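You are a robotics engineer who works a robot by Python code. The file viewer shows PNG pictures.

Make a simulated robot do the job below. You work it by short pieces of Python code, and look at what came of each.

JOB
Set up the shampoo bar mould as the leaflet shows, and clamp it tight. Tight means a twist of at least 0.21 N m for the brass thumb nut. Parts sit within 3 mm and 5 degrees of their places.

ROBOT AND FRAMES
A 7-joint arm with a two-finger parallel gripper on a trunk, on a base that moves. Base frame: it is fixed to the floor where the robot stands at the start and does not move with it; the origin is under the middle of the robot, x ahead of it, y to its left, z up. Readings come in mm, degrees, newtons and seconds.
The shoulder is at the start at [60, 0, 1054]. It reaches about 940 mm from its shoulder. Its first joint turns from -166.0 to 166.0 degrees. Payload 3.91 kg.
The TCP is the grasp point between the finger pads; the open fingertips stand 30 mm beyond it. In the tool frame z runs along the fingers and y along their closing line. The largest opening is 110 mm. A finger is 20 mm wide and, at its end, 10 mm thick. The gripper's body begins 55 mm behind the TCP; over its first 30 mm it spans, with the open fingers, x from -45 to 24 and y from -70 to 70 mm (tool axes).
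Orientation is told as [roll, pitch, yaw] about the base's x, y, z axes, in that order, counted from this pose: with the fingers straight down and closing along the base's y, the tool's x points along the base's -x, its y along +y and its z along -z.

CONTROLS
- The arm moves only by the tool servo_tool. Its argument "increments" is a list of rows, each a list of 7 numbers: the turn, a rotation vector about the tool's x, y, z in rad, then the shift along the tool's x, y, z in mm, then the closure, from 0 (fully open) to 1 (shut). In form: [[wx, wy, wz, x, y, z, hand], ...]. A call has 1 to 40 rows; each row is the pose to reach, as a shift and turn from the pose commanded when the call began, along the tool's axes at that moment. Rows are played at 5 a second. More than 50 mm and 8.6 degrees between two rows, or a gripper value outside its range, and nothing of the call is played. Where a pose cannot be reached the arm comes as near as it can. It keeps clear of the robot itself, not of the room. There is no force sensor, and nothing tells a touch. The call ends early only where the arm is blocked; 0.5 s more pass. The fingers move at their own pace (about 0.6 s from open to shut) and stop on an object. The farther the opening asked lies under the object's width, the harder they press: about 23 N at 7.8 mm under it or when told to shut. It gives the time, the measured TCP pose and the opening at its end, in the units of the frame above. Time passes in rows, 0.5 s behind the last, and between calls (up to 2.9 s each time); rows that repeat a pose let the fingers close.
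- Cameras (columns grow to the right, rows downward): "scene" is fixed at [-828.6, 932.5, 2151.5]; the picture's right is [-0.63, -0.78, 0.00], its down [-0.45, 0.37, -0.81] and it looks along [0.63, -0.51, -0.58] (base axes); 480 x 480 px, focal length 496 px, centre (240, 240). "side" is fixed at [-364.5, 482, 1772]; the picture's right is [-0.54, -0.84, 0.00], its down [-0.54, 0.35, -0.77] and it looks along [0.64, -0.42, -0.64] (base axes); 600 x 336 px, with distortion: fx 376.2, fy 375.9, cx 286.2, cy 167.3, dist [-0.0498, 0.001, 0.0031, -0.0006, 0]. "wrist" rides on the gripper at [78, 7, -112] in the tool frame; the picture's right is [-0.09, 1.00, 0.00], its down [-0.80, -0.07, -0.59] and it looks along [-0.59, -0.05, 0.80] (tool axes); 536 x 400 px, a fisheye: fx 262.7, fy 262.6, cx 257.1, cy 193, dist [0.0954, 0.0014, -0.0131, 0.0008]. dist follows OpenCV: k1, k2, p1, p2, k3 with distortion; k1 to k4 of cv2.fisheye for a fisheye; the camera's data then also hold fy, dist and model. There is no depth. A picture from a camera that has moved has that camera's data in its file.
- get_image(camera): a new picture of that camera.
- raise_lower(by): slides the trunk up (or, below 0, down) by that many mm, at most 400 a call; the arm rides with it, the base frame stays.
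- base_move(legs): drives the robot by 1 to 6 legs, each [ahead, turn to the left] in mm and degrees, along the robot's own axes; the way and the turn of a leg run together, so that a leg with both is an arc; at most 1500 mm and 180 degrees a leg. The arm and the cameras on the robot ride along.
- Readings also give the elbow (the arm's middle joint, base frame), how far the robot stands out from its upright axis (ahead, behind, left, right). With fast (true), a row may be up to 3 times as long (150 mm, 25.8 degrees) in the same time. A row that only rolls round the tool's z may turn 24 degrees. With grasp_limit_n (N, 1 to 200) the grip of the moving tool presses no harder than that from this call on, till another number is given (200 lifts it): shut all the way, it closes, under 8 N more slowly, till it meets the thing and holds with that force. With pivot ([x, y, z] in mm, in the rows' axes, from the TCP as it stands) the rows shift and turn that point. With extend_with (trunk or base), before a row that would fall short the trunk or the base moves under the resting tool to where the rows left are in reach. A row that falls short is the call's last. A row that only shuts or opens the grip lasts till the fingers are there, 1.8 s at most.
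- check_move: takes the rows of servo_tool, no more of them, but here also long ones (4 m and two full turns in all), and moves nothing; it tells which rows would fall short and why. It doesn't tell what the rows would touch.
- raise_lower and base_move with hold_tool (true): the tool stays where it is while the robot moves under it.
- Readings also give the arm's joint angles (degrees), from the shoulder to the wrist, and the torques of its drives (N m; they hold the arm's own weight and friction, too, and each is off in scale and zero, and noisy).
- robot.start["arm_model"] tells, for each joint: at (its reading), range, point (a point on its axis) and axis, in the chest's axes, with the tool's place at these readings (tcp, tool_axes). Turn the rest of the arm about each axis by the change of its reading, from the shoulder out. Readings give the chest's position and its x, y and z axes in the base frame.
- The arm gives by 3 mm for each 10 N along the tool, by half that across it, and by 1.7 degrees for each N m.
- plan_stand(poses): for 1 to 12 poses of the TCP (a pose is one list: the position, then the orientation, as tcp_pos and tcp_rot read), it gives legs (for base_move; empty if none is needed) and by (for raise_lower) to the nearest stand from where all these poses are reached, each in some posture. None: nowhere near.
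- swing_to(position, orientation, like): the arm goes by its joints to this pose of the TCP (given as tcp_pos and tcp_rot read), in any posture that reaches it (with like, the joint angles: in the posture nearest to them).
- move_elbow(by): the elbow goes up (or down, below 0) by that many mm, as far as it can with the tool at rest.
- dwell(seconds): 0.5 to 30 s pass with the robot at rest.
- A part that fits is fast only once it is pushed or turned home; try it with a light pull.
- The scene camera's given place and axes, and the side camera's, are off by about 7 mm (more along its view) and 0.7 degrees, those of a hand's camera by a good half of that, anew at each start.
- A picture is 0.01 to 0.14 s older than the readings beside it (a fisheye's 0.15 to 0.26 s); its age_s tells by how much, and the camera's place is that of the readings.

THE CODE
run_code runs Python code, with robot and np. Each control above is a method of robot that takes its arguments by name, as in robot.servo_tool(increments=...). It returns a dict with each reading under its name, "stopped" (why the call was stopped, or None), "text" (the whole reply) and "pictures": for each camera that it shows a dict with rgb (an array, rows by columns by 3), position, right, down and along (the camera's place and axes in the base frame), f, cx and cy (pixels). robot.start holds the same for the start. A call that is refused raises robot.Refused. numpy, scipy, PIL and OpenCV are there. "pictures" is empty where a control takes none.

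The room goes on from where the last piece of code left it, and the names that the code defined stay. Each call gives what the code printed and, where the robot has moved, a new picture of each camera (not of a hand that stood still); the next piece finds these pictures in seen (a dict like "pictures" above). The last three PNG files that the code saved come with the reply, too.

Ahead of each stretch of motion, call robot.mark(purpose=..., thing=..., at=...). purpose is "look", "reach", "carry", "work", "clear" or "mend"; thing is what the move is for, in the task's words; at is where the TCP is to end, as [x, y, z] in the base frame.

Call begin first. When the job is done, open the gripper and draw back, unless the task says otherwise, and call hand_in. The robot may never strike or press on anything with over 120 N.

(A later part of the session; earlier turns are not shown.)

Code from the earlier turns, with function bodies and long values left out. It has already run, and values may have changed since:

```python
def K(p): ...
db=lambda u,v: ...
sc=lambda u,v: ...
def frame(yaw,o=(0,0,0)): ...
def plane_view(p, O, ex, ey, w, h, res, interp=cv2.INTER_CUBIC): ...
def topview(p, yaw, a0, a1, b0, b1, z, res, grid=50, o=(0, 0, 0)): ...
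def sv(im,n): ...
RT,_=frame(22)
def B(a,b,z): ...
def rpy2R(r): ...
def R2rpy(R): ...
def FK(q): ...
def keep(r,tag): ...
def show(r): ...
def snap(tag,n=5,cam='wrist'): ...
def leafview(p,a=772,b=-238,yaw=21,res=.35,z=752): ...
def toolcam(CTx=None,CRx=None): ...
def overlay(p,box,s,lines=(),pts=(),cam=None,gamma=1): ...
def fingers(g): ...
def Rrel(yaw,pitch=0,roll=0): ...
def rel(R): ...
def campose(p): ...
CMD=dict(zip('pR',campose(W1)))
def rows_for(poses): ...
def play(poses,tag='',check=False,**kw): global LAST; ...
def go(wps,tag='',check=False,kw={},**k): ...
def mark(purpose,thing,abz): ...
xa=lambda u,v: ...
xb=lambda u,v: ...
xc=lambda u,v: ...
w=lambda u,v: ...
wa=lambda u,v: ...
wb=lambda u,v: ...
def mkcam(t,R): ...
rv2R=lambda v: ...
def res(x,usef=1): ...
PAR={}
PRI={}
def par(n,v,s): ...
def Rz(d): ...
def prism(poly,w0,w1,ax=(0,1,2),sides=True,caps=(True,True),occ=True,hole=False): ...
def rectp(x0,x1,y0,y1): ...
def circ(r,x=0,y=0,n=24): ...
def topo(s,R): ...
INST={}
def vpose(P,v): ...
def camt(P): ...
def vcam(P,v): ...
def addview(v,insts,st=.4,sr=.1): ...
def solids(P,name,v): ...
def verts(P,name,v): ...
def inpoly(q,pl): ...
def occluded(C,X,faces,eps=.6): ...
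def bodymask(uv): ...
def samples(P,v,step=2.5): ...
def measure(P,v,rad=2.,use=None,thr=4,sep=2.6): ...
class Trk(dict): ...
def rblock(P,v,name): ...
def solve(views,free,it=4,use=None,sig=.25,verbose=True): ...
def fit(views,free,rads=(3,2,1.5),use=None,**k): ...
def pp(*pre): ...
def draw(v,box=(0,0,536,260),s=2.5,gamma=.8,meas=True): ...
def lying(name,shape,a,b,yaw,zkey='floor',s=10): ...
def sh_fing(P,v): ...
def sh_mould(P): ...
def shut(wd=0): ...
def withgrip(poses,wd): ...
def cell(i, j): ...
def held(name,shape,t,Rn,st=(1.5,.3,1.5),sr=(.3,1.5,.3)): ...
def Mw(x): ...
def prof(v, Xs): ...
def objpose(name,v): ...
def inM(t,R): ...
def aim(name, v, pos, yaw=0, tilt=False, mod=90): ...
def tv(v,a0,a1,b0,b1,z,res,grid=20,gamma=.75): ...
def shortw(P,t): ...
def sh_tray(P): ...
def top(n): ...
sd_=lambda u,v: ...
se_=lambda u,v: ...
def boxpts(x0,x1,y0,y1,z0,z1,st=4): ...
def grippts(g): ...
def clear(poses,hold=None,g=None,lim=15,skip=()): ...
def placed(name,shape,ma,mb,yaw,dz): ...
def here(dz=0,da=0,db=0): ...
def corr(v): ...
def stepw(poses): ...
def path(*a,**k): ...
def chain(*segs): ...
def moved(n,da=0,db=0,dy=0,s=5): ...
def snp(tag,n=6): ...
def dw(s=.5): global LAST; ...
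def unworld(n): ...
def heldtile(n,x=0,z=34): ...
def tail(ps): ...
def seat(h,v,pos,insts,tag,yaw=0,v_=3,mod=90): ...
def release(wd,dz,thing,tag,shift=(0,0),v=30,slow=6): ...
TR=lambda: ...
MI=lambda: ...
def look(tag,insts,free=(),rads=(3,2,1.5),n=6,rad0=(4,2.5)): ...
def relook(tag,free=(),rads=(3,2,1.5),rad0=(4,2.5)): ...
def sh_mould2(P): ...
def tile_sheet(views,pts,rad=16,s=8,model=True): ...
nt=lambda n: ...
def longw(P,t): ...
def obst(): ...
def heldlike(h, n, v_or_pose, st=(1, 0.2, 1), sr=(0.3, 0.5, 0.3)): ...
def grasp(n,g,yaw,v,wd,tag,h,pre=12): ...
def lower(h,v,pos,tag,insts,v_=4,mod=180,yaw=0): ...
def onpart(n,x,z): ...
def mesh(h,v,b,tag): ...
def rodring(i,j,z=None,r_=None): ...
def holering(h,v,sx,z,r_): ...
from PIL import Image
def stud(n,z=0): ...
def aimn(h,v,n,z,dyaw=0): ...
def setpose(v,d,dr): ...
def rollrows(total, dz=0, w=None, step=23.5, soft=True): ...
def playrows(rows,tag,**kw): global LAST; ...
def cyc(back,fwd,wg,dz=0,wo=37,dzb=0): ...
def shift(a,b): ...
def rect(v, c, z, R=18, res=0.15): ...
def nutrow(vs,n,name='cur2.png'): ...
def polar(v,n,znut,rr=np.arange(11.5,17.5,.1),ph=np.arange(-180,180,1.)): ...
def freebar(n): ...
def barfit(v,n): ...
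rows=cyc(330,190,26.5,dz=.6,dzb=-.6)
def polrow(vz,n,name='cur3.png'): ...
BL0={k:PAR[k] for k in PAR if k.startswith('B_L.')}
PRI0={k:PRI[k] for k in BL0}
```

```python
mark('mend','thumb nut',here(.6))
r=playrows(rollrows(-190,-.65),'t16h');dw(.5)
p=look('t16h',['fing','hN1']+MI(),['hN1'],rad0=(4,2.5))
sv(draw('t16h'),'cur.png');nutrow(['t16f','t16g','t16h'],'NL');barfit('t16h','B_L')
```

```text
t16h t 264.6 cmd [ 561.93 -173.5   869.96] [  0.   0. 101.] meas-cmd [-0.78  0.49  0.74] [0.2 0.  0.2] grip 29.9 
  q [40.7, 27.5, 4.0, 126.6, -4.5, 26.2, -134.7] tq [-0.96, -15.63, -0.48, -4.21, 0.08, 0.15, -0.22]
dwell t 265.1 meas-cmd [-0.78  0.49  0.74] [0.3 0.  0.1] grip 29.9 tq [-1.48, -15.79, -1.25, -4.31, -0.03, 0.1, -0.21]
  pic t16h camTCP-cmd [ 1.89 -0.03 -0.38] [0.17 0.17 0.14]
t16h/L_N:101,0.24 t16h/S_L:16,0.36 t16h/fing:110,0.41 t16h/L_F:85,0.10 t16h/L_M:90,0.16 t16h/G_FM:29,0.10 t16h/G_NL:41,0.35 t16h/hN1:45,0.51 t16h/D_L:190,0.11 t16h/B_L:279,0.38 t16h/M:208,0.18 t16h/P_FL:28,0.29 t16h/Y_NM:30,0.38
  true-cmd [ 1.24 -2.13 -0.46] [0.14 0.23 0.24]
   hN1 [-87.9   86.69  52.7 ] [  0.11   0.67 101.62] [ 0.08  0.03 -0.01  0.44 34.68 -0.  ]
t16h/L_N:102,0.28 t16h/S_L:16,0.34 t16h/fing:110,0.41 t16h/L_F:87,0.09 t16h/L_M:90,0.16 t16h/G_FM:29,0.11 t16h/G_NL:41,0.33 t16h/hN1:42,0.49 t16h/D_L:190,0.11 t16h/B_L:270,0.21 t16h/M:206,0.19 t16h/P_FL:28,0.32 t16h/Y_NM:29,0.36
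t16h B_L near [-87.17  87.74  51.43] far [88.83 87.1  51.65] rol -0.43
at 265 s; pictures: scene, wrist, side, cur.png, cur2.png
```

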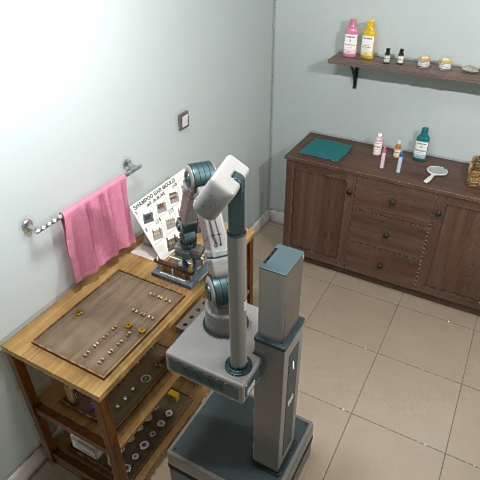

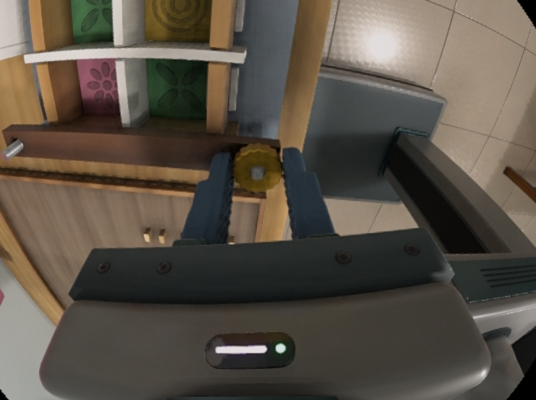

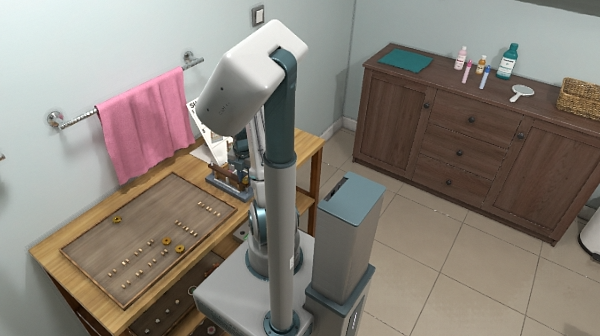

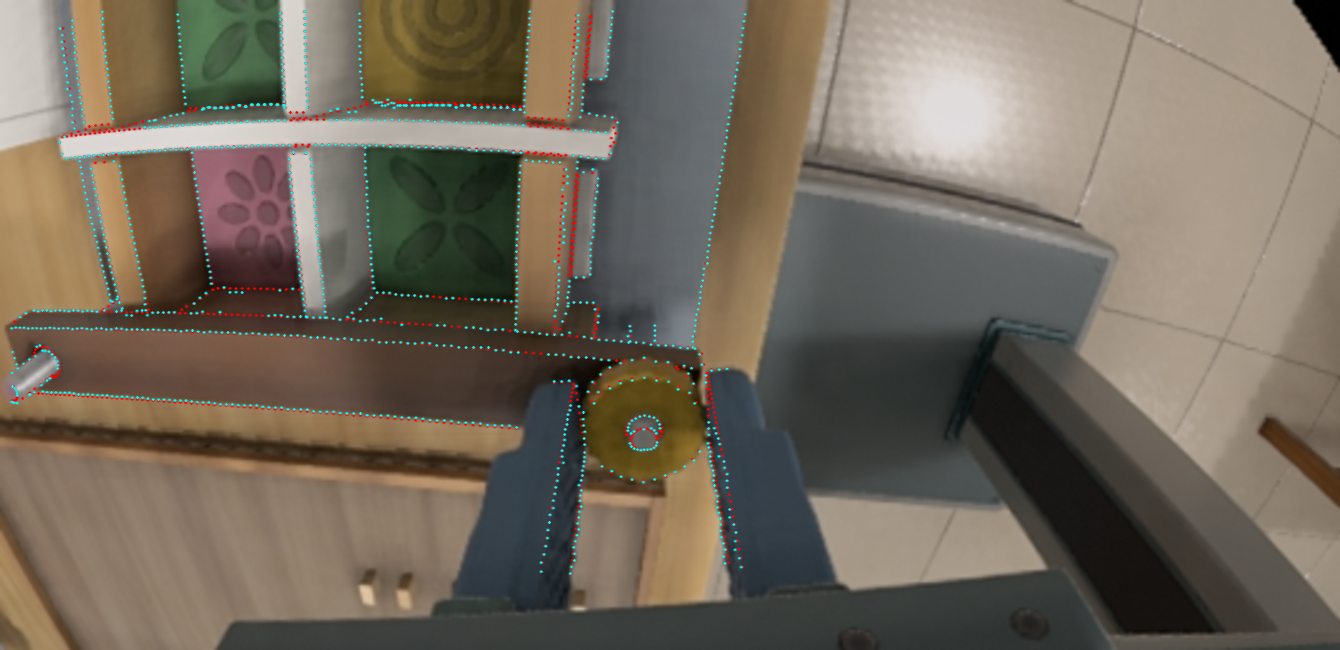

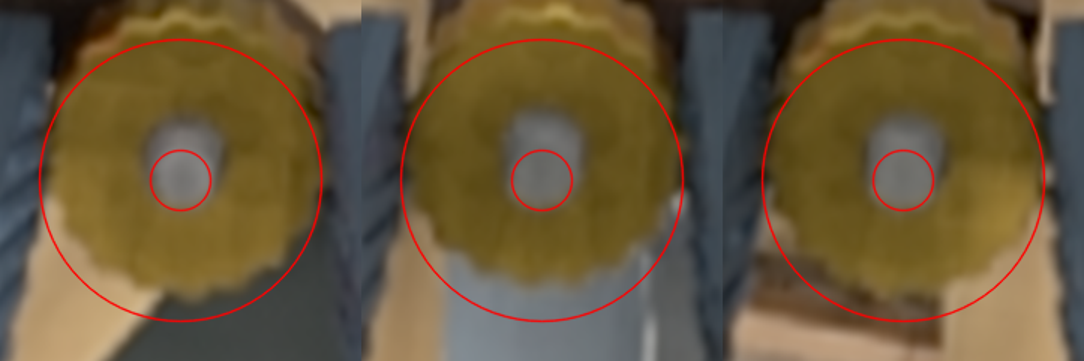

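```python
fit(['t16h'],lambda k:k.startswith(('t16h.','B_L.a','B_L.b','B_L.yaw')),rads=(3,2,1.5));print({k:round(PAR[k],2) for k in BL0})
placed('N_NL','nut',-PAR['m.ra'],PAR['m.rb'],0,51.7)
g=np.array([PAR['nut2.a'],PAR['nut2.b'],801.6])
for yw in (60,45):
    ps=tail(chain(44,[(here(12),None,44,14),(here(38,4,6),None,44,26),((660,-40,905),None,44,45),(g+[-22,-25,55],yw+2,44,45),(g+[0,0,24],yw,44,25)]))
    clear(ps,g=44,lim=70,skip=('N_NL','B_L','L_N','S_L','M','L_M','L_F','D_L','G_NL'));print(robot.check_move(increments=rows_for(ps))['text'])
    old=dict(CMD);CMD['p'],CMD['R'],CMD['w']=ps[-1];clear(path([(g,None,44)]),g=44,lim=70);CMD.update(old)
```

```text
t16h/L_N:102,0.27 t16h/S_L:16,0.33 t16h/fing:110,0.41 t16h/L_F:87,0.11 t16h/L_M:90,0.16 t16h/G_FM:29,0.10 t16h/G_NL:41,0.34 t16h/hN1:42,0.49 t16h/D_L:190,0.10 t16h/B_L:273,0.26 t16h/M:209,0.19 t16h/P_FL:28,0.30 t16h/Y_NM:30,0.36
{'B_L.a': np.float64(651.78), 'B_L.b': np.float64(-175.98), 'B_L.yaw': np.float64(-0.54), 'B_L.z': np.float64(40.13), 'B_L.pit': 0.0, 'B_L.rol': 0.0}
clearance (17 rows): hand-rod 17.4@1; hand-nut2 17.5@17; hand-rim 24.6@17; hand-floor 29.7@17; hand-rail 43.2@14; hand-towel 50.6@16; hand-fence 53.2@1; hand-base 57.8@1
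every row is in reach
clearance (2 rows): hand-floor 5.7@2; hand-nut2 7.9@2; hand-rim 11.5@2; hand-towel 50.6@1; hand-rail 68.3@1
clearance (18 rows): hand-rod 17.4@1; hand-nut2 17.5@18; hand-rim 26.1@18; hand-floor 29.7@18; hand-rail 42.4@15; hand-fence 53.2@1; hand-towel 53.4@15; hand-base 57.8@1
every row is in reach
clearance (2 rows): hand-floor 5.7@2; hand-nut2 7.9@2; hand-rim 14.5@2; hand-towel 54.6@1; hand-rail 68.2@1
at 265 s; pictures: scene, wrist, side
```

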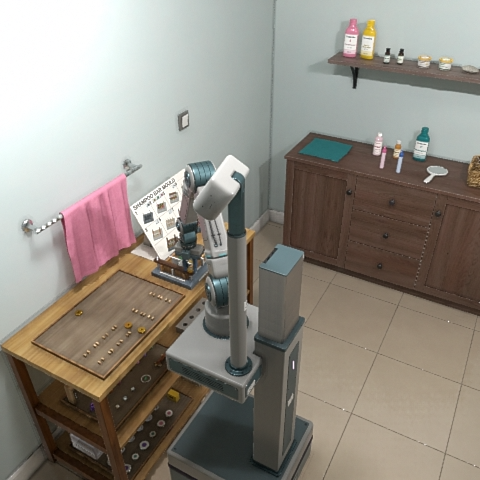

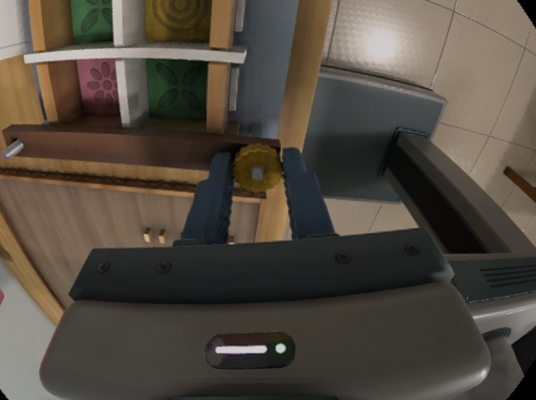

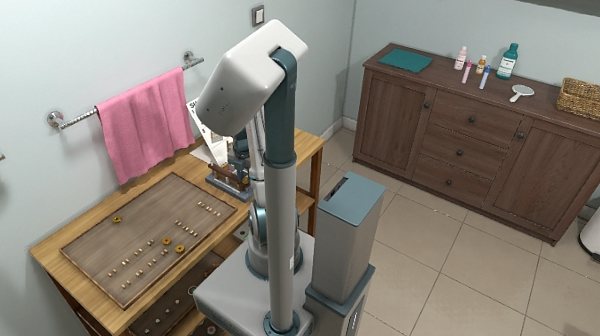

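```python
r=release(44,26,'thumb nut','r16',slow=8)
mark('reach','thumb nut',g)
ps=tail(path([(here(10,25,35),97,44,30),((665,-30,900),85,44,45),(g+[-22,-25,50],62,44,45),(g+[0,0,24],60,44,25)]))
clear(ps,g=44,lim=50)
r=play(ps,'h17')
p=look('h17',['fing']+TR(),['nut2'])
print(corr('h17'),PAR['nut2.a'],PAR['nut2.b'])
sv(draw('h17'),'cur.png')
```

```text
r16 t 266.6 cmd [ 561.93 -173.5   895.96] [  0.   0. 101.] meas-cmd [-0.97 -0.51  0.74] [0.3 0.  0.1] grip 44.3 
  q [41.3, 23.9, 4.7, 126.2, -4.1, 30.1, -135.0] tq [-1.26, -15.7, -0.29, -4.44, 0.06, 0.16, -0.26]
clearance (15 rows): hand-nut2 17.5@15; hand-rod 20.0@1; hand-N_NL 21.4@1; hand-rim 24.6@15; hand-floor 29.7@15; hand-B_L 35.0@1; hand-rail 46.1@12; hand-L_N 47.0@1; hand-S_L 47.1@1
h17 t 269.8 cmd [857.49 199.51 825.6 ] [ 0.  0. 60.] meas-cmd [-1.05  0.09  0.8 ] [ 0.1 -0.1  0.2] grip 44.3 
  q [-14.7, 55.9, -3.6, 75.9, 4.1, 48.3, -50.7] tq [-0.69, -26.6, -1.38, -6.01, -0.01, 0.05, -0.27]
  pic h17 camTCP-cmd [ 0.22 -0.43  0.98] [0.   0.04 0.32]
h17/T:225,0.19 h17/fing:112,0.22 h17/nut2:60,0.27
  true-cmd [ 0.01  0.43 -0.08] [0.1  0.07 0.24]
   nut2 [204.03 465.19 -16.19] [0.   0.   0.38] [857.57 200.71  -0.  ]
(array([ 0.01,  0.43, -0.08]), np.float64(0.2438742159096421)) 857.5687882934878 200.7079373411669
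at 270 s; pictures: scene, wrist, side, cur.png
```

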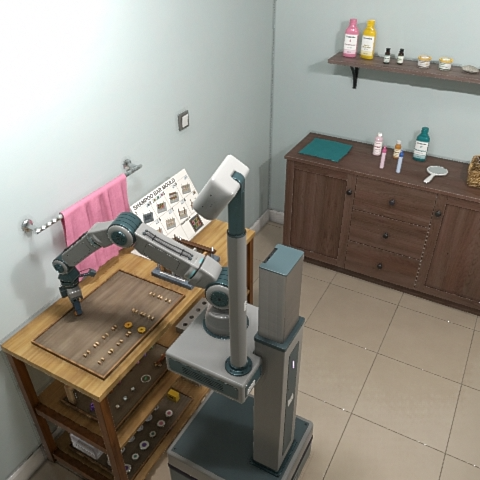

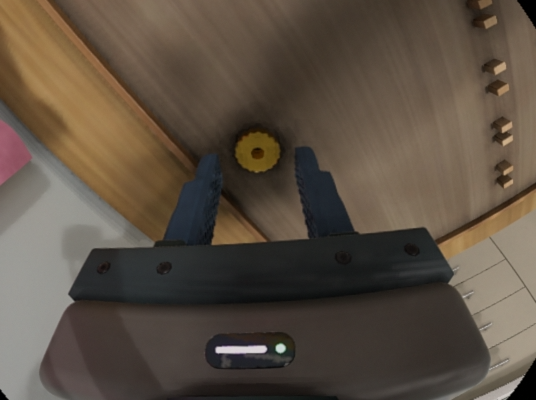

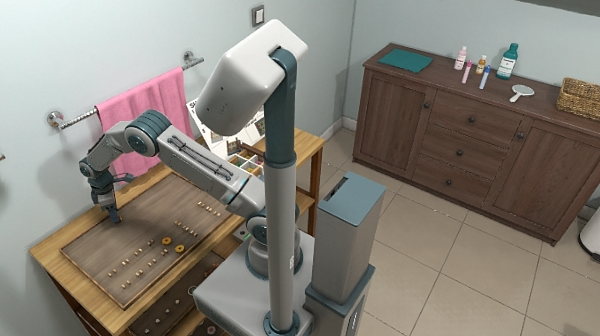

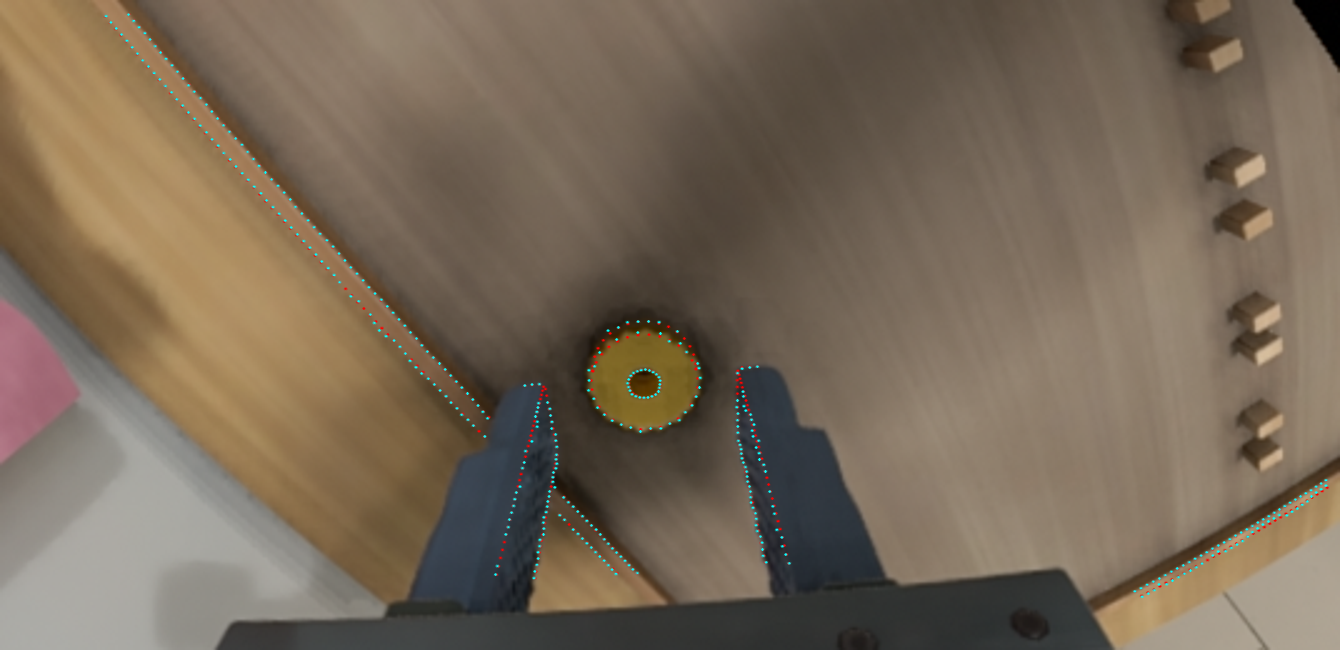

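```python
r=grasp('nut2',(PAR['nut2.a'],PAR['nut2.b'],801.6),60,'h17',44,'g17','hN2')
s=stud('FL',69.3);tg=s+[0,0,35+8]-[.5,-.8,0]
ps=tail(path([(here(28,-4,-3),64,None,25),((790,75,885),88,None,42),(tg+[4,22,12],128,None,42),(tg,135,None,20)]))
clear(ps,'hN2',g=28.2,lim=60)
print(robot.check_move(increments=rows_for(ps))['text'])
old=dict(CMD);CMD['p'],CMD['R'],CMD['w']=RT@(s+[0,0,17]),Rrel(135),37
clear([(CMD['p'],Rrel(y),37) for y in range(135,-226,-15)],g=37,lim=80,skip=('B_L','L_N','S_L','M','L_M','L_F','D_L','G_NL','P_FL'));CMD.update(old)
```

```text
clearance (4 rows): hand-floor 5.8@3; hand-nut2 7.7@2; hand-rim 11.5@3
g17 t 271.7 cmd [857.56 200.27 801.68] [ 0.    0.   59.76] meas-cmd [-0.77  1.02  0.62] [ 0.    0.   -0.06] grip 28.7 
  q [-14.6, 58.3, -3.5, 75.3, 4.2, 46.5, -50.2] tq [-0.86, -26.33, -1.74, -6.04, 0.01, 0.08, -0.28]
hN2 [ 0.    0.   35.67] -60.00000561778921
clearance (14 rows): part-rod 12.6@14; hand-rod 16.5@13; part-floor 16.9@1; hand-floor 17.3@1; hand-rim 22.0@1; part-rim 28.3@1; part-B_L 29.8@14; hand-B_L 30.2@14; part-L_F 41.8@14; part-S_L 41.9@14; hand-L_F 42.1@14; hand-S_L 42.3@14; hand-towel 47.7@3; hand-rail 51.2@3; hand-D_L 53.6@14; part-D_L 57.5@14
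every row is in reach
clearance (25 rows): hand-rod 14.7@6; hand-leaflet 43.7@23; hand-fence 51.6@1; hand-base 56.3@1; hand-G_FM 64.0@11; hand-rim 78.8@12
at 272 s; pictures: scene, wrist, side
```

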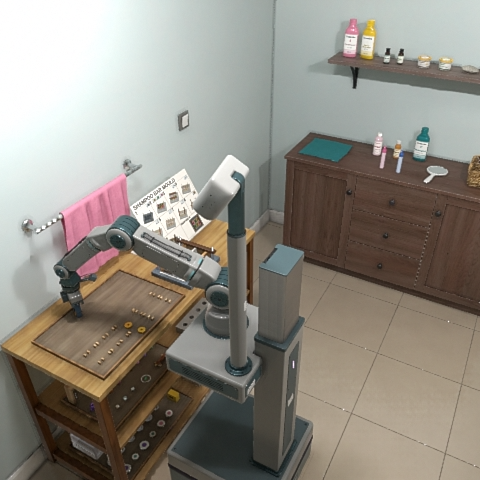

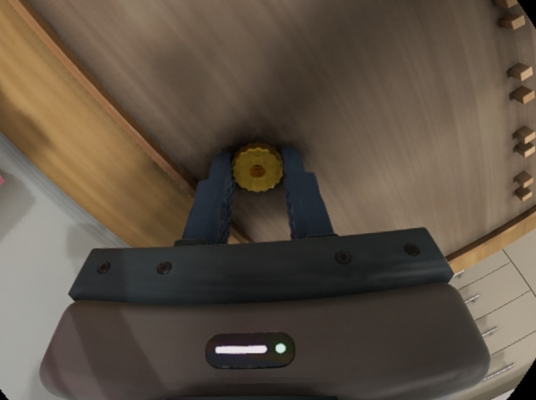

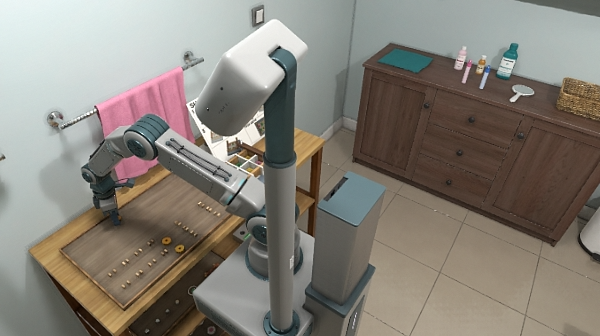

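```python
mark('carry','thumb nut',s+[0,0,22])
r=play(ps,'c17');print([l for l in r['text'].split('\n') if 'allow' in l])
p=look('c17',['fing','hN2']+MI(),['hN2'])
sv(draw('c17'),'cur.png');sv(draw('c17',(190,90,330,230),6,.75),'cur2.png')
```

```text
c17 t 274.9 cmd [ 738.53 -175.37  894.42] [  0.   0. 135.] meas-cmd [-0.46 -1.28  1.18] [-0.1  0.4 -0.3] grip 28.7 
  q [36.7, 40.6, 14.9, 95.4, -13.7, 45.4, -150.7] tq [-0.53, -21.86, 0.84, -5.53, 0.04, 0.05, -0.16]
["joints allow a turn about the tool's z of: [360.0, -50.0]"]
  pic c17 camTCP-cmd [1.19 0.26 0.89] [-0.05  0.54 -0.23]
c17/P_NR:23,0.26 c17/S_R:6,0.08 c17/L_N:123,0.09 c17/S_L:7,0.26 c17/fing:106,0.39 c17/L_F:165,0.19 c17/L_M:135,0.15 c17/G_FM:44,0.60 c17/G_NL:23,0.17 c17/hN2:55,0.53 c17/D_L:119,0.28 c17/B_L:113,0.26 c17/M:238,0.20 c17/B_R:196,0.10 c17/Y_FR:31,0.27 c17/D_R:127,0.23 c17/P_FL:30,0.45 c17/Y_NM:33,0.52
  true-cmd [ 1.24 -1.61  0.34] [-0.22  0.34 -0.21]
   hN2 [89.38 86.13 77.83] [-0.56 -0.32 45.18] [ 0.67  0.09  0.11  0.23 34.81 -0.  ]
at 275 s; pictures: scene, wrist, side, cur.png, cur2.png
```

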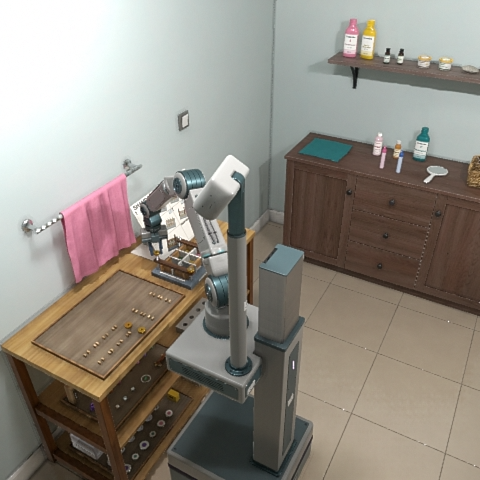

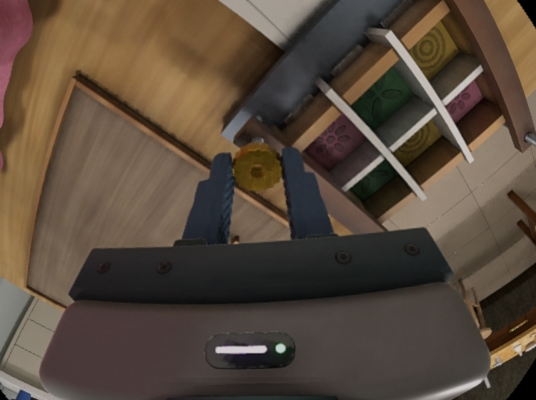

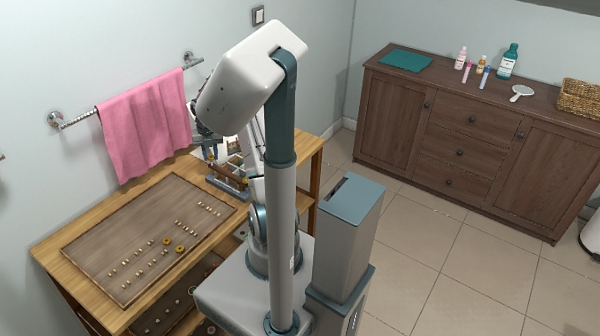

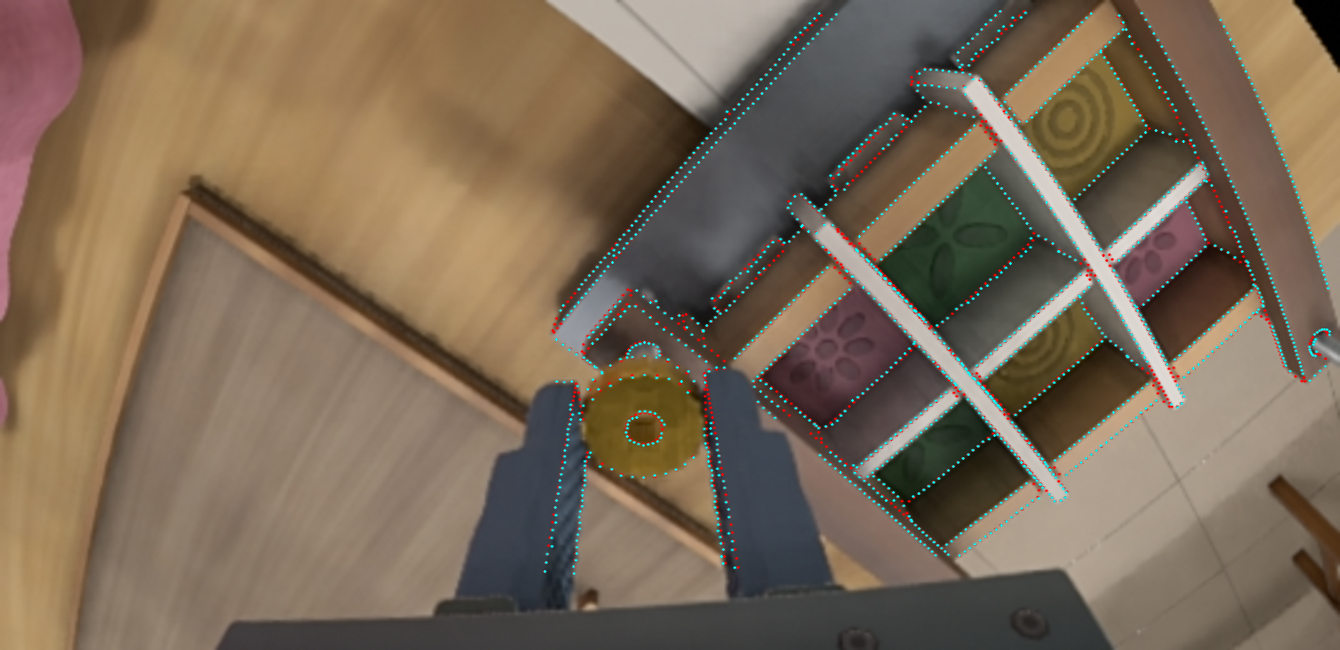

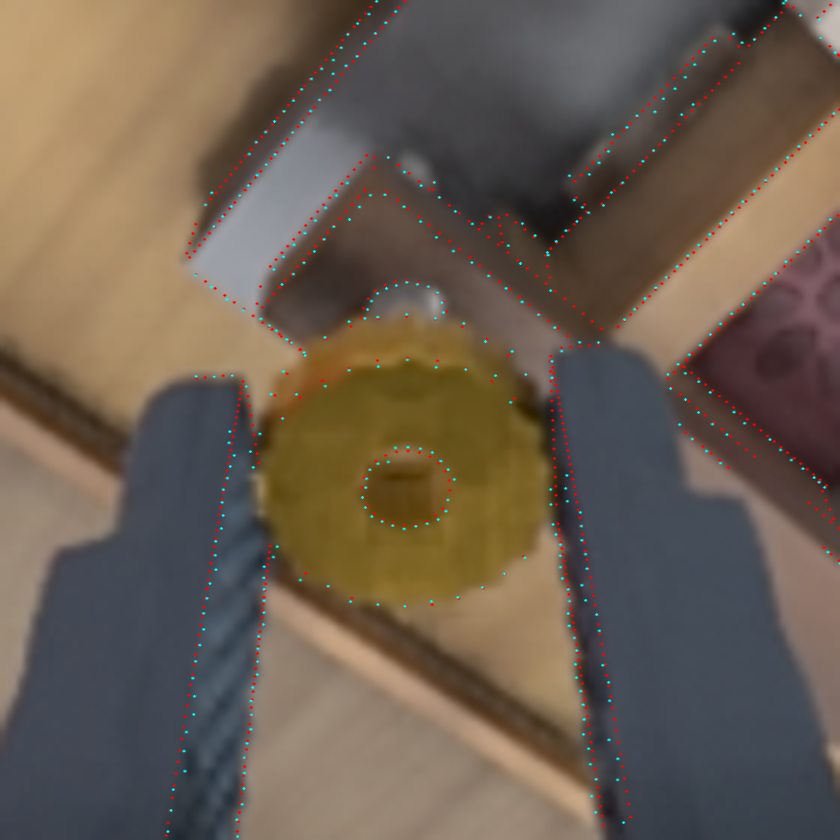

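```python
p2,R_=aimn('hN2','c17','FL',54.6,4)
p1=p2+[0,0,72.5-54.6]
r=play(tail(path([(p1,R_,None,5),(p1-[0,0,7],R_,None,4),(p2,R_,None,6)])),'s17')
p=look('s17',['fing','hN2']+MI(),['hN2'])
sv(draw('s17',(190,90,330,230),6,.75,False),'cur2.png');nutrow(['s17'],'FL','cur.png')
```

```text
s17 t 276.3 cmd [ 737.   -174.09  871.19] [  0.   0. 139.] meas-cmd [-0.68  0.31  2.51] [-0.2 -0.1  0. ] grip 28.7 
  q [37.3, 42.8, 15.7, 95.7, -15.2, 43.6, -153.9] tq [-0.41, -18.89, 0.44, -4.14, -0.01, -0.02, -0.24]
  pic s17 camTCP-cmd [0.97 0.2  3.44] [-0.09  0.09  0.  ]
s17/P_NR:22,0.27 s17/S_R:13,0.21 s17/L_N:99,0.09 s17/S_L:8,0.46 s17/fing:100,0.33 s17/L_F:190,0.21 s17/L_M:144,0.17 s17/G_FM:30,0.41 s17/G_NL:33,0.11 s17/hN2:54,0.39 s17/D_L:126,0.24 s17/B_L:63,0.42 s17/M:240,0.21 s17/B_R:150,0.17 s17/Y_FR:30,0.23 s17/D_R:136,0.18 s17/P_FL:32,0.35 s17/Y_NM:31,0.44
  true-cmd [ 1.62 -1.9   3.29] [-0.25 -0.08  0.06]
   hN2 [88.3  87.35 57.53] [ 0.04 -0.28 49.44] [ 0.84  0.03 -0.04  0.05 34.84  0.  ]
at 276 s; pictures: scene, wrist, side, cur2.png, cur.png
```

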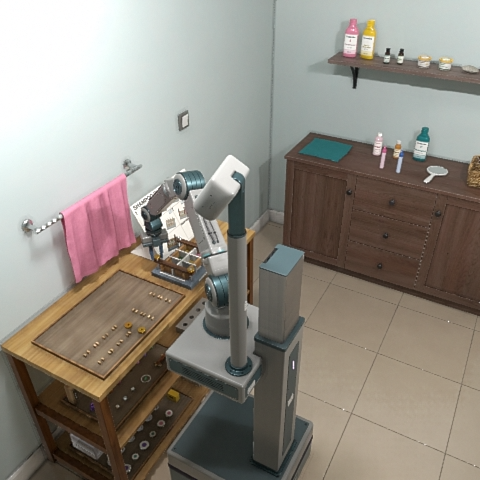

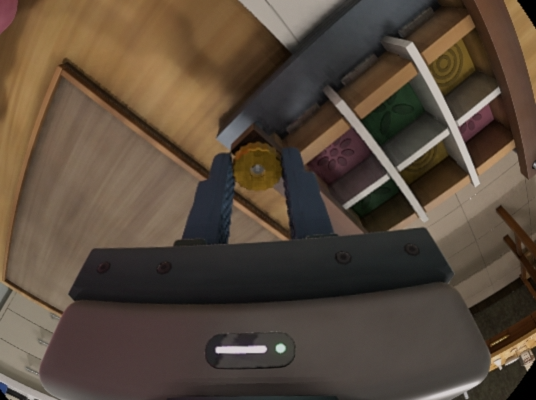

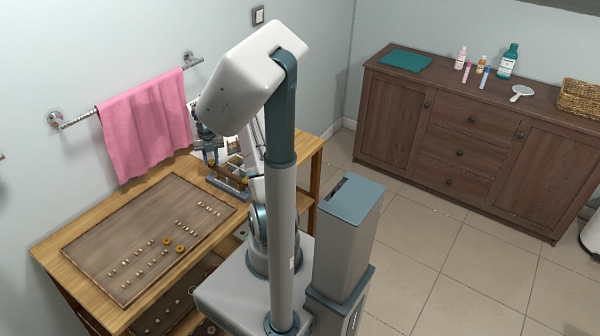

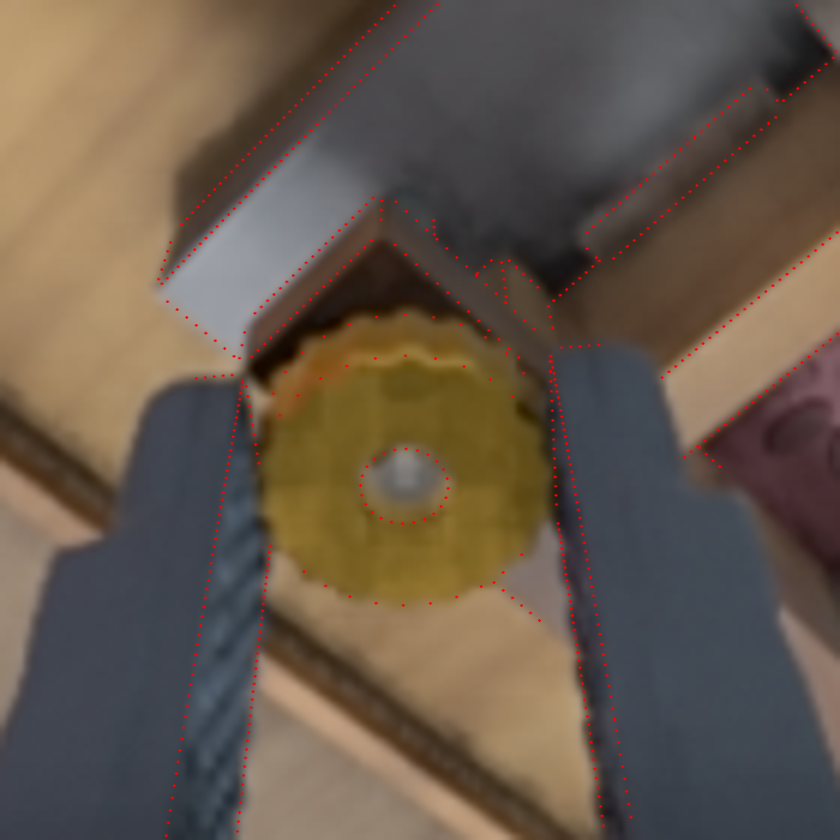

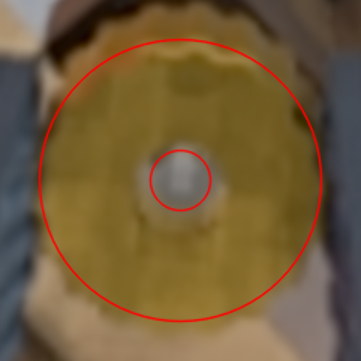

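```python
def orbit(rows,e):
    return [[*x[:3],x[3]+e*(1-np.cos(x[2])),x[4]-e*np.sin(x[2]),*x[5:]] for x in rows]
mark('work','thumb nut',here(-2))
rows=[[float(v) for v in x] for x in orbit(rollrows(360,.5),.85)]
try: r=playrows(rows,'t17a')
except robot.Refused as e: print('refused',e);raise
dw(.5)
p=look('t17a',['fing','hN2']+MI(),['hN2'])
nutrow(['s17','t17a'],'FL','cur.png')
```

```text
t17a t 280.1 cmd [ 737.   -174.09  870.69] [  0.   0. 139.] meas-cmd [-2.19  0.05  3.71] [-0.1  0.2  0.1] grip 28.5 
  q [-13.7, 62.0, -63.5, 96.1, 62.1, 63.6, 151.5] tq [0.01, -18.68, -8.24, -1.54, -0.33, 0.12, -0.23]
dwell t 280.6 meas-cmd [-2.19  0.05  3.71] [-0.1  0.2  0.1] grip 28.5 tq [0.21, -18.74, -8.41, -1.74, -0.33, -0.02, -0.27]
  pic t17a camTCP-cmd [1.21 0.1  2.56] [0.01 0.28 0.08]
t17a/P_NR:22,0.28 t17a/S_R:13,0.30 t17a/L_N:98,0.06 t17a/S_L:8,0.40 t17a/fing:104,0.36 t17a/L_F:190,0.20 t17a/L_M:142,0.20 t17a/G_FM:35,0.92 t17a/G_NL:33,0.20 t17a/hN2:51,0.32 t17a/D_L:118,0.20 t17a/B_L:62,0.48 t17a/M:256,0.20 t17a/B_R:148,0.14 t17a/Y_FR:30,0.21 t17a/D_R:136,0.16 t17a/P_FL:35,0.24 t17a/Y_NM:29,0.58
  true-cmd [ 1.47 -1.8   2.4 ] [-0.26  0.24  0.05]
   hN2 [88.21 87.51 56.04] [-0.23 -0.23 49.43] [ 0.65 -0.04 -0.12 -0.01 34.93  0.  ]
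at 281 s; pictures: scene, wrist, side, cur.png
```

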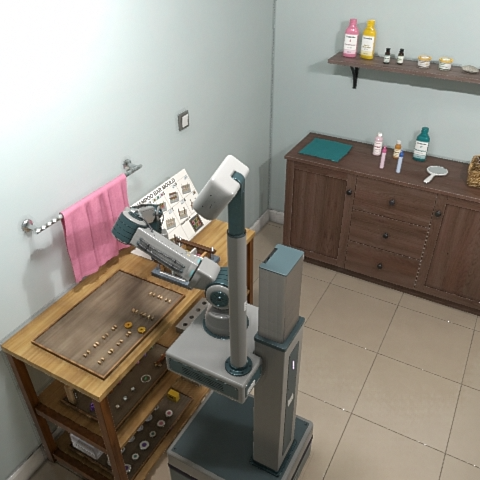

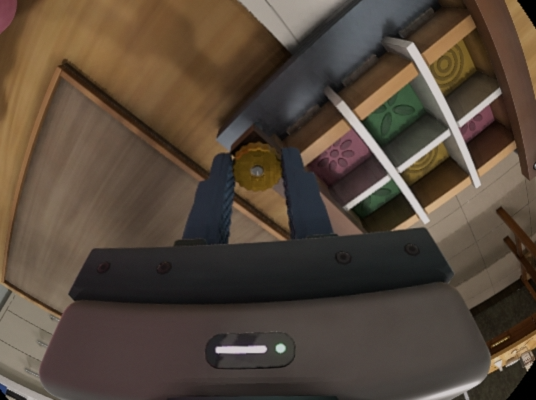

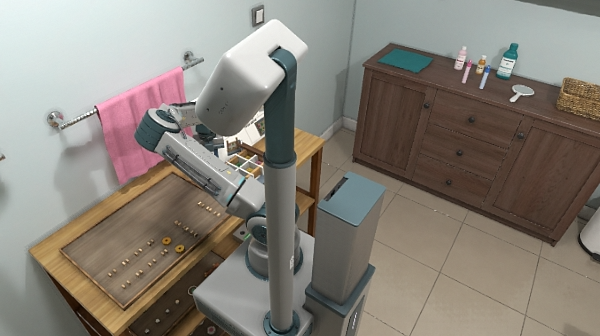

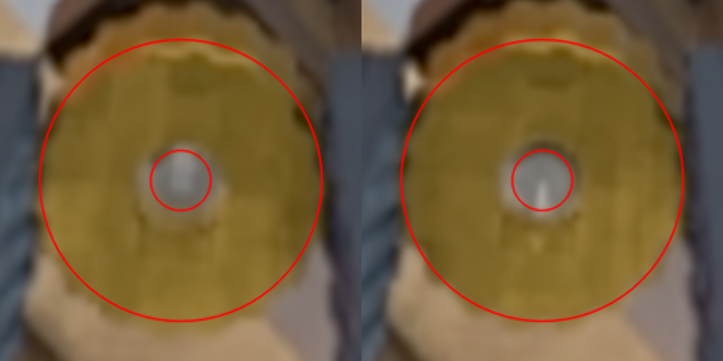

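```python
def cyc(back,fwd,wg,dz=0,wo=37,dzb=0,dxy=(0,0)):
    bk=rollrows(-back,dzb,wo)
    for x in bk: s_=x[2]/bk[-1][2];x[3]=dxy[0]*s_;x[4]=dxy[1]*s_
    rows=[[0,0,0,0,0,0,1-wo/110]]+bk
    b=np.array(rows[-1]);b[6]=1-wg/110;rows.append(list(b))
    for x in rollrows(fwd,dz,wg):
        x=np.array(x);x[:6]+=b[:6];rows.append(list(x))
    return [[float(v) for v in x] for x in rows]
r=playrows(cyc(360,360,25.5,dz=1.5,dzb=-2.2,dxy=(.85,0)),'t17b')
assert not r['stopped'] and 28<r['grip_width']<31
r=playrows(cyc(360,360,25.5,dz=1.5),'t17c');dw(.5)
p=look('t17c',['fing','hN2']+MI(),['hN2'])
nutrow(['s17','t17a','t17c'],'FL','cur.png');sv(draw('t17c'),'cur2.png')
```

```text
t17b t 288.6 cmd [ 737.64 -174.65  871.39] [  0.   0. 139.] meas-cmd [-1.27  0.19  1.11] [-0.2  0.   0. ] grip 28.6 
  q [-13.7, 62.4, -63.7, 95.9, 62.4, 64.1, 151.4] tq [-1.64, -21.17, -9.11, -3.76, 0.31, 0.02, -0.27]
t17c t 297.0 cmd [ 737.64 -174.65  869.89] [  0.   0. 139.] meas-cmd [-1.2  -0.16  1.31] [-0.3  0.1 -0.1] grip 28.6 
  q [-13.5, 62.4, -63.4, 95.8, 62.3, 64.0, 151.6] tq [-1.25, -21.93, -8.82, -3.72, 0.25, 0.04, -0.2]
dwell t 297.5 meas-cmd [-1.2  -0.16  1.31] [-0.3  0.1  0. ] grip 28.6 tq [-1.03, -21.59, -8.63, -3.62, 0.09, 0.17, -0.3]
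  pic t17c camTCP-cmd [1.96 0.09 0.29] [-0.29  0.15 -0.05]
t17c/P_NR:22,0.32 t17c/S_R:13,0.21 t17c/L_N:99,0.08 t17c/S_L:6,0.25 t17c/fing:101,0.31 t17c/L_F:193,0.22 t17c/L_M:145,0.20 t17c/G_FM:49,0.61 t17c/G_NL:23,0.23 t17c/hN2:43,0.33 t17c/D_L:120,0.24 t17c/B_L:60,0.49 t17c/M:254,0.21 t17c/B_R:150,0.17 t17c/Y_FR:30,0.19 t17c/D_R:138,0.15 t17c/P_FL:22,0.20 t17c/Y_NM:30,0.59
  true-cmd [ 1.67 -2.05  0.5 ] [-0.37 -0.01 -0.17]
   hN2 [88.47 87.23 53.87] [ 0.24 -0.32 49.21] [ 0.01 -0.05 -0.07 -0.23 34.41 -0.  ]
at 297 s; pictures: scene, wrist, side, cur.png, cur2.png
```

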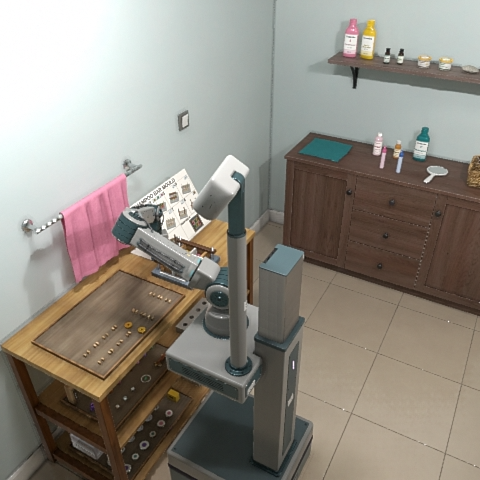

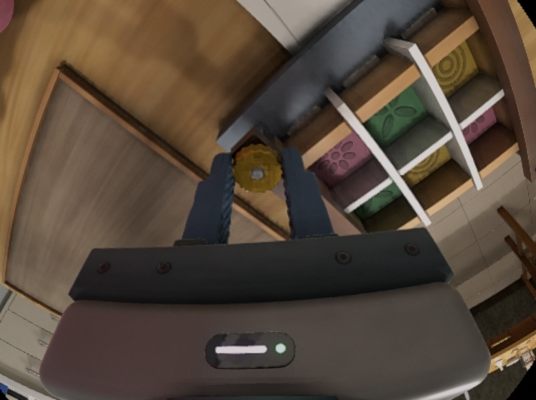

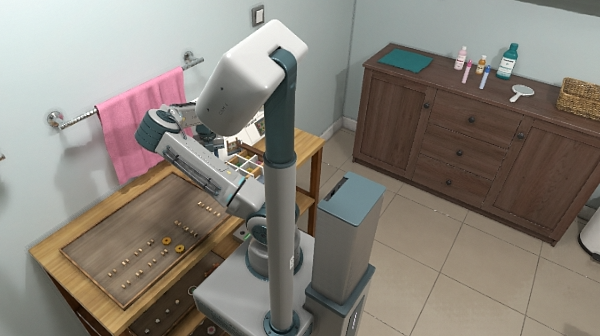

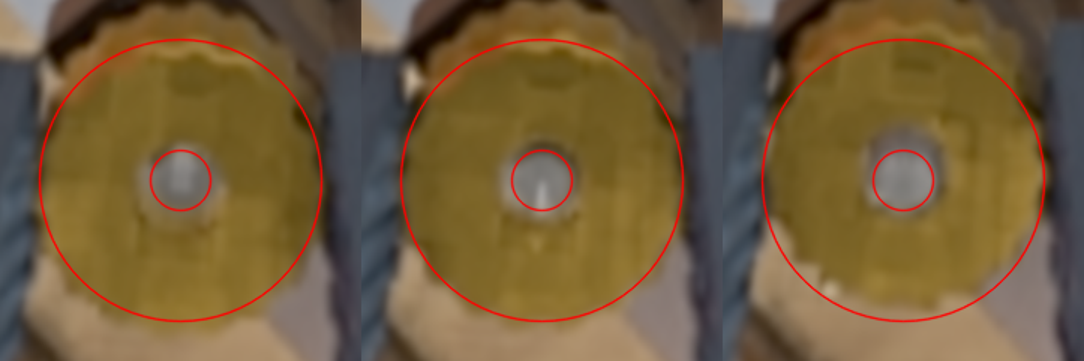

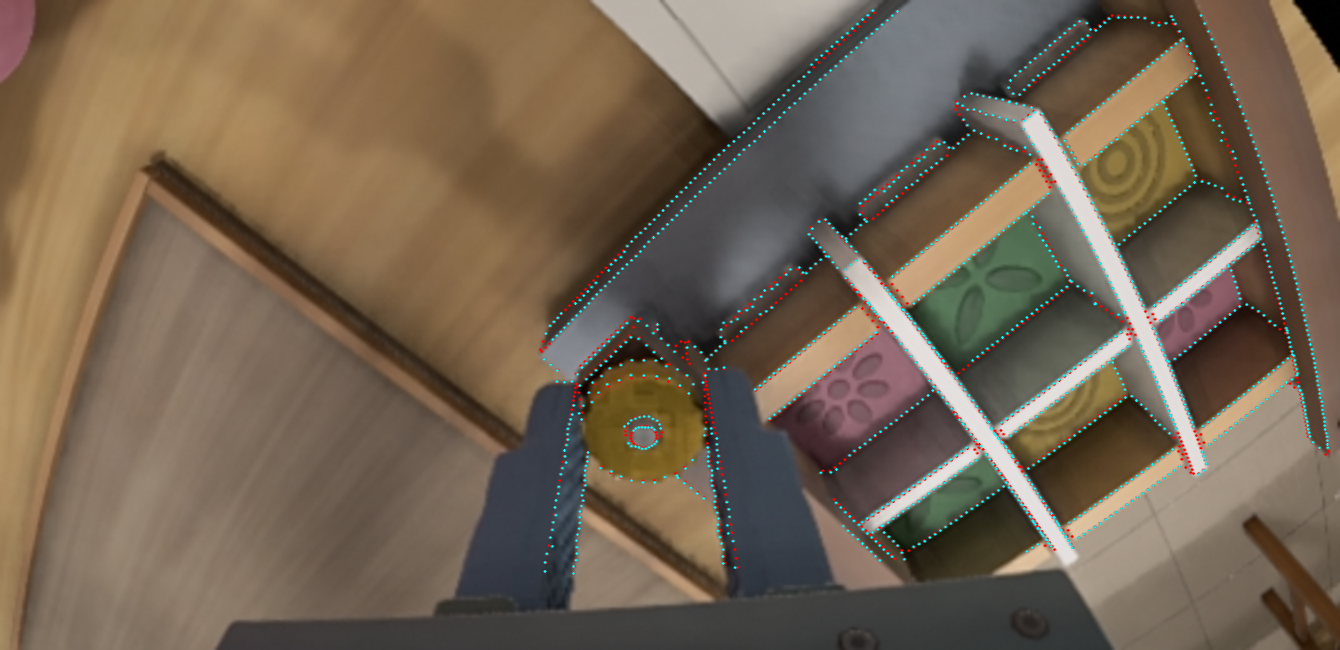

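```python
def tq(n=2):
    out=[]
    for i in range(n): r=keep(robot.dwell(seconds=.5),'dwell');out.append(r['joint torques'][6])
    return out
r=playrows(cyc(360,310,26,dz=1.3,dzb=-.3),'t17d');dw(.5)
p=look('t17d',['fing','hN2']+MI(),['hN2'])
nutrow(['t17c','t17d'],'FL','cur.png');sv(draw('t17d'),'cur2.png');polrow([('t17c',53),('t17d',51.7)],'FL')
```

```text
t17d t 305.3 cmd [ 737.64 -174.65  868.89] [   0.    0. -171.] meas-cmd [-1.53 -0.45  1.31] [-0.2  0.2 -0.1] grip 28.5 
  q [-10.6, 58.1, -56.9, 95.9, 56.4, 59.1, 104.7] tq [0.1, -19.75, -8.16, -2.34, -0.27, 0.01, -0.22]
dwell t 305.8 meas-cmd [-1.53 -0.45  1.31] [-0.2  0.3 -0.1] grip 28.5 tq [0.18, -19.68, -8.07, -2.15, -0.38, 0.03, -0.21]
  pic t17d camTCP-cmd [1.27 0.64 1.17] [-0.07  0.35 -0.09]
t17d/S_R:20,0.20 t17d/P_FL:6,0.23 t17d/fing:97,0.41 t17d/L_F:103,0.23 t17d/L_M:2,0.31 t17d/G_FM:18,0.39 t17d/hN2:42,0.29 t17d/D_L:34,0.14 t17d/B_L:61,0.43 t17d/M:349,0.23 t17d/B_R:89,0.18 t17d/D_R:54,0.18 t17d/Y_FR:9,0.11
  true-cmd [ 2.32 -1.49  0.89] [-0.26  0.13 -0.16]
   hN2 [88.84 87.7  53.22] [-0.2  -0.29 99.22] [-0.13  0.03  0.03  0.07 34.44 -0.  ]
at 306 s; pictures: scene, wrist, side, cur.png, cur2.png, cur3.png
```

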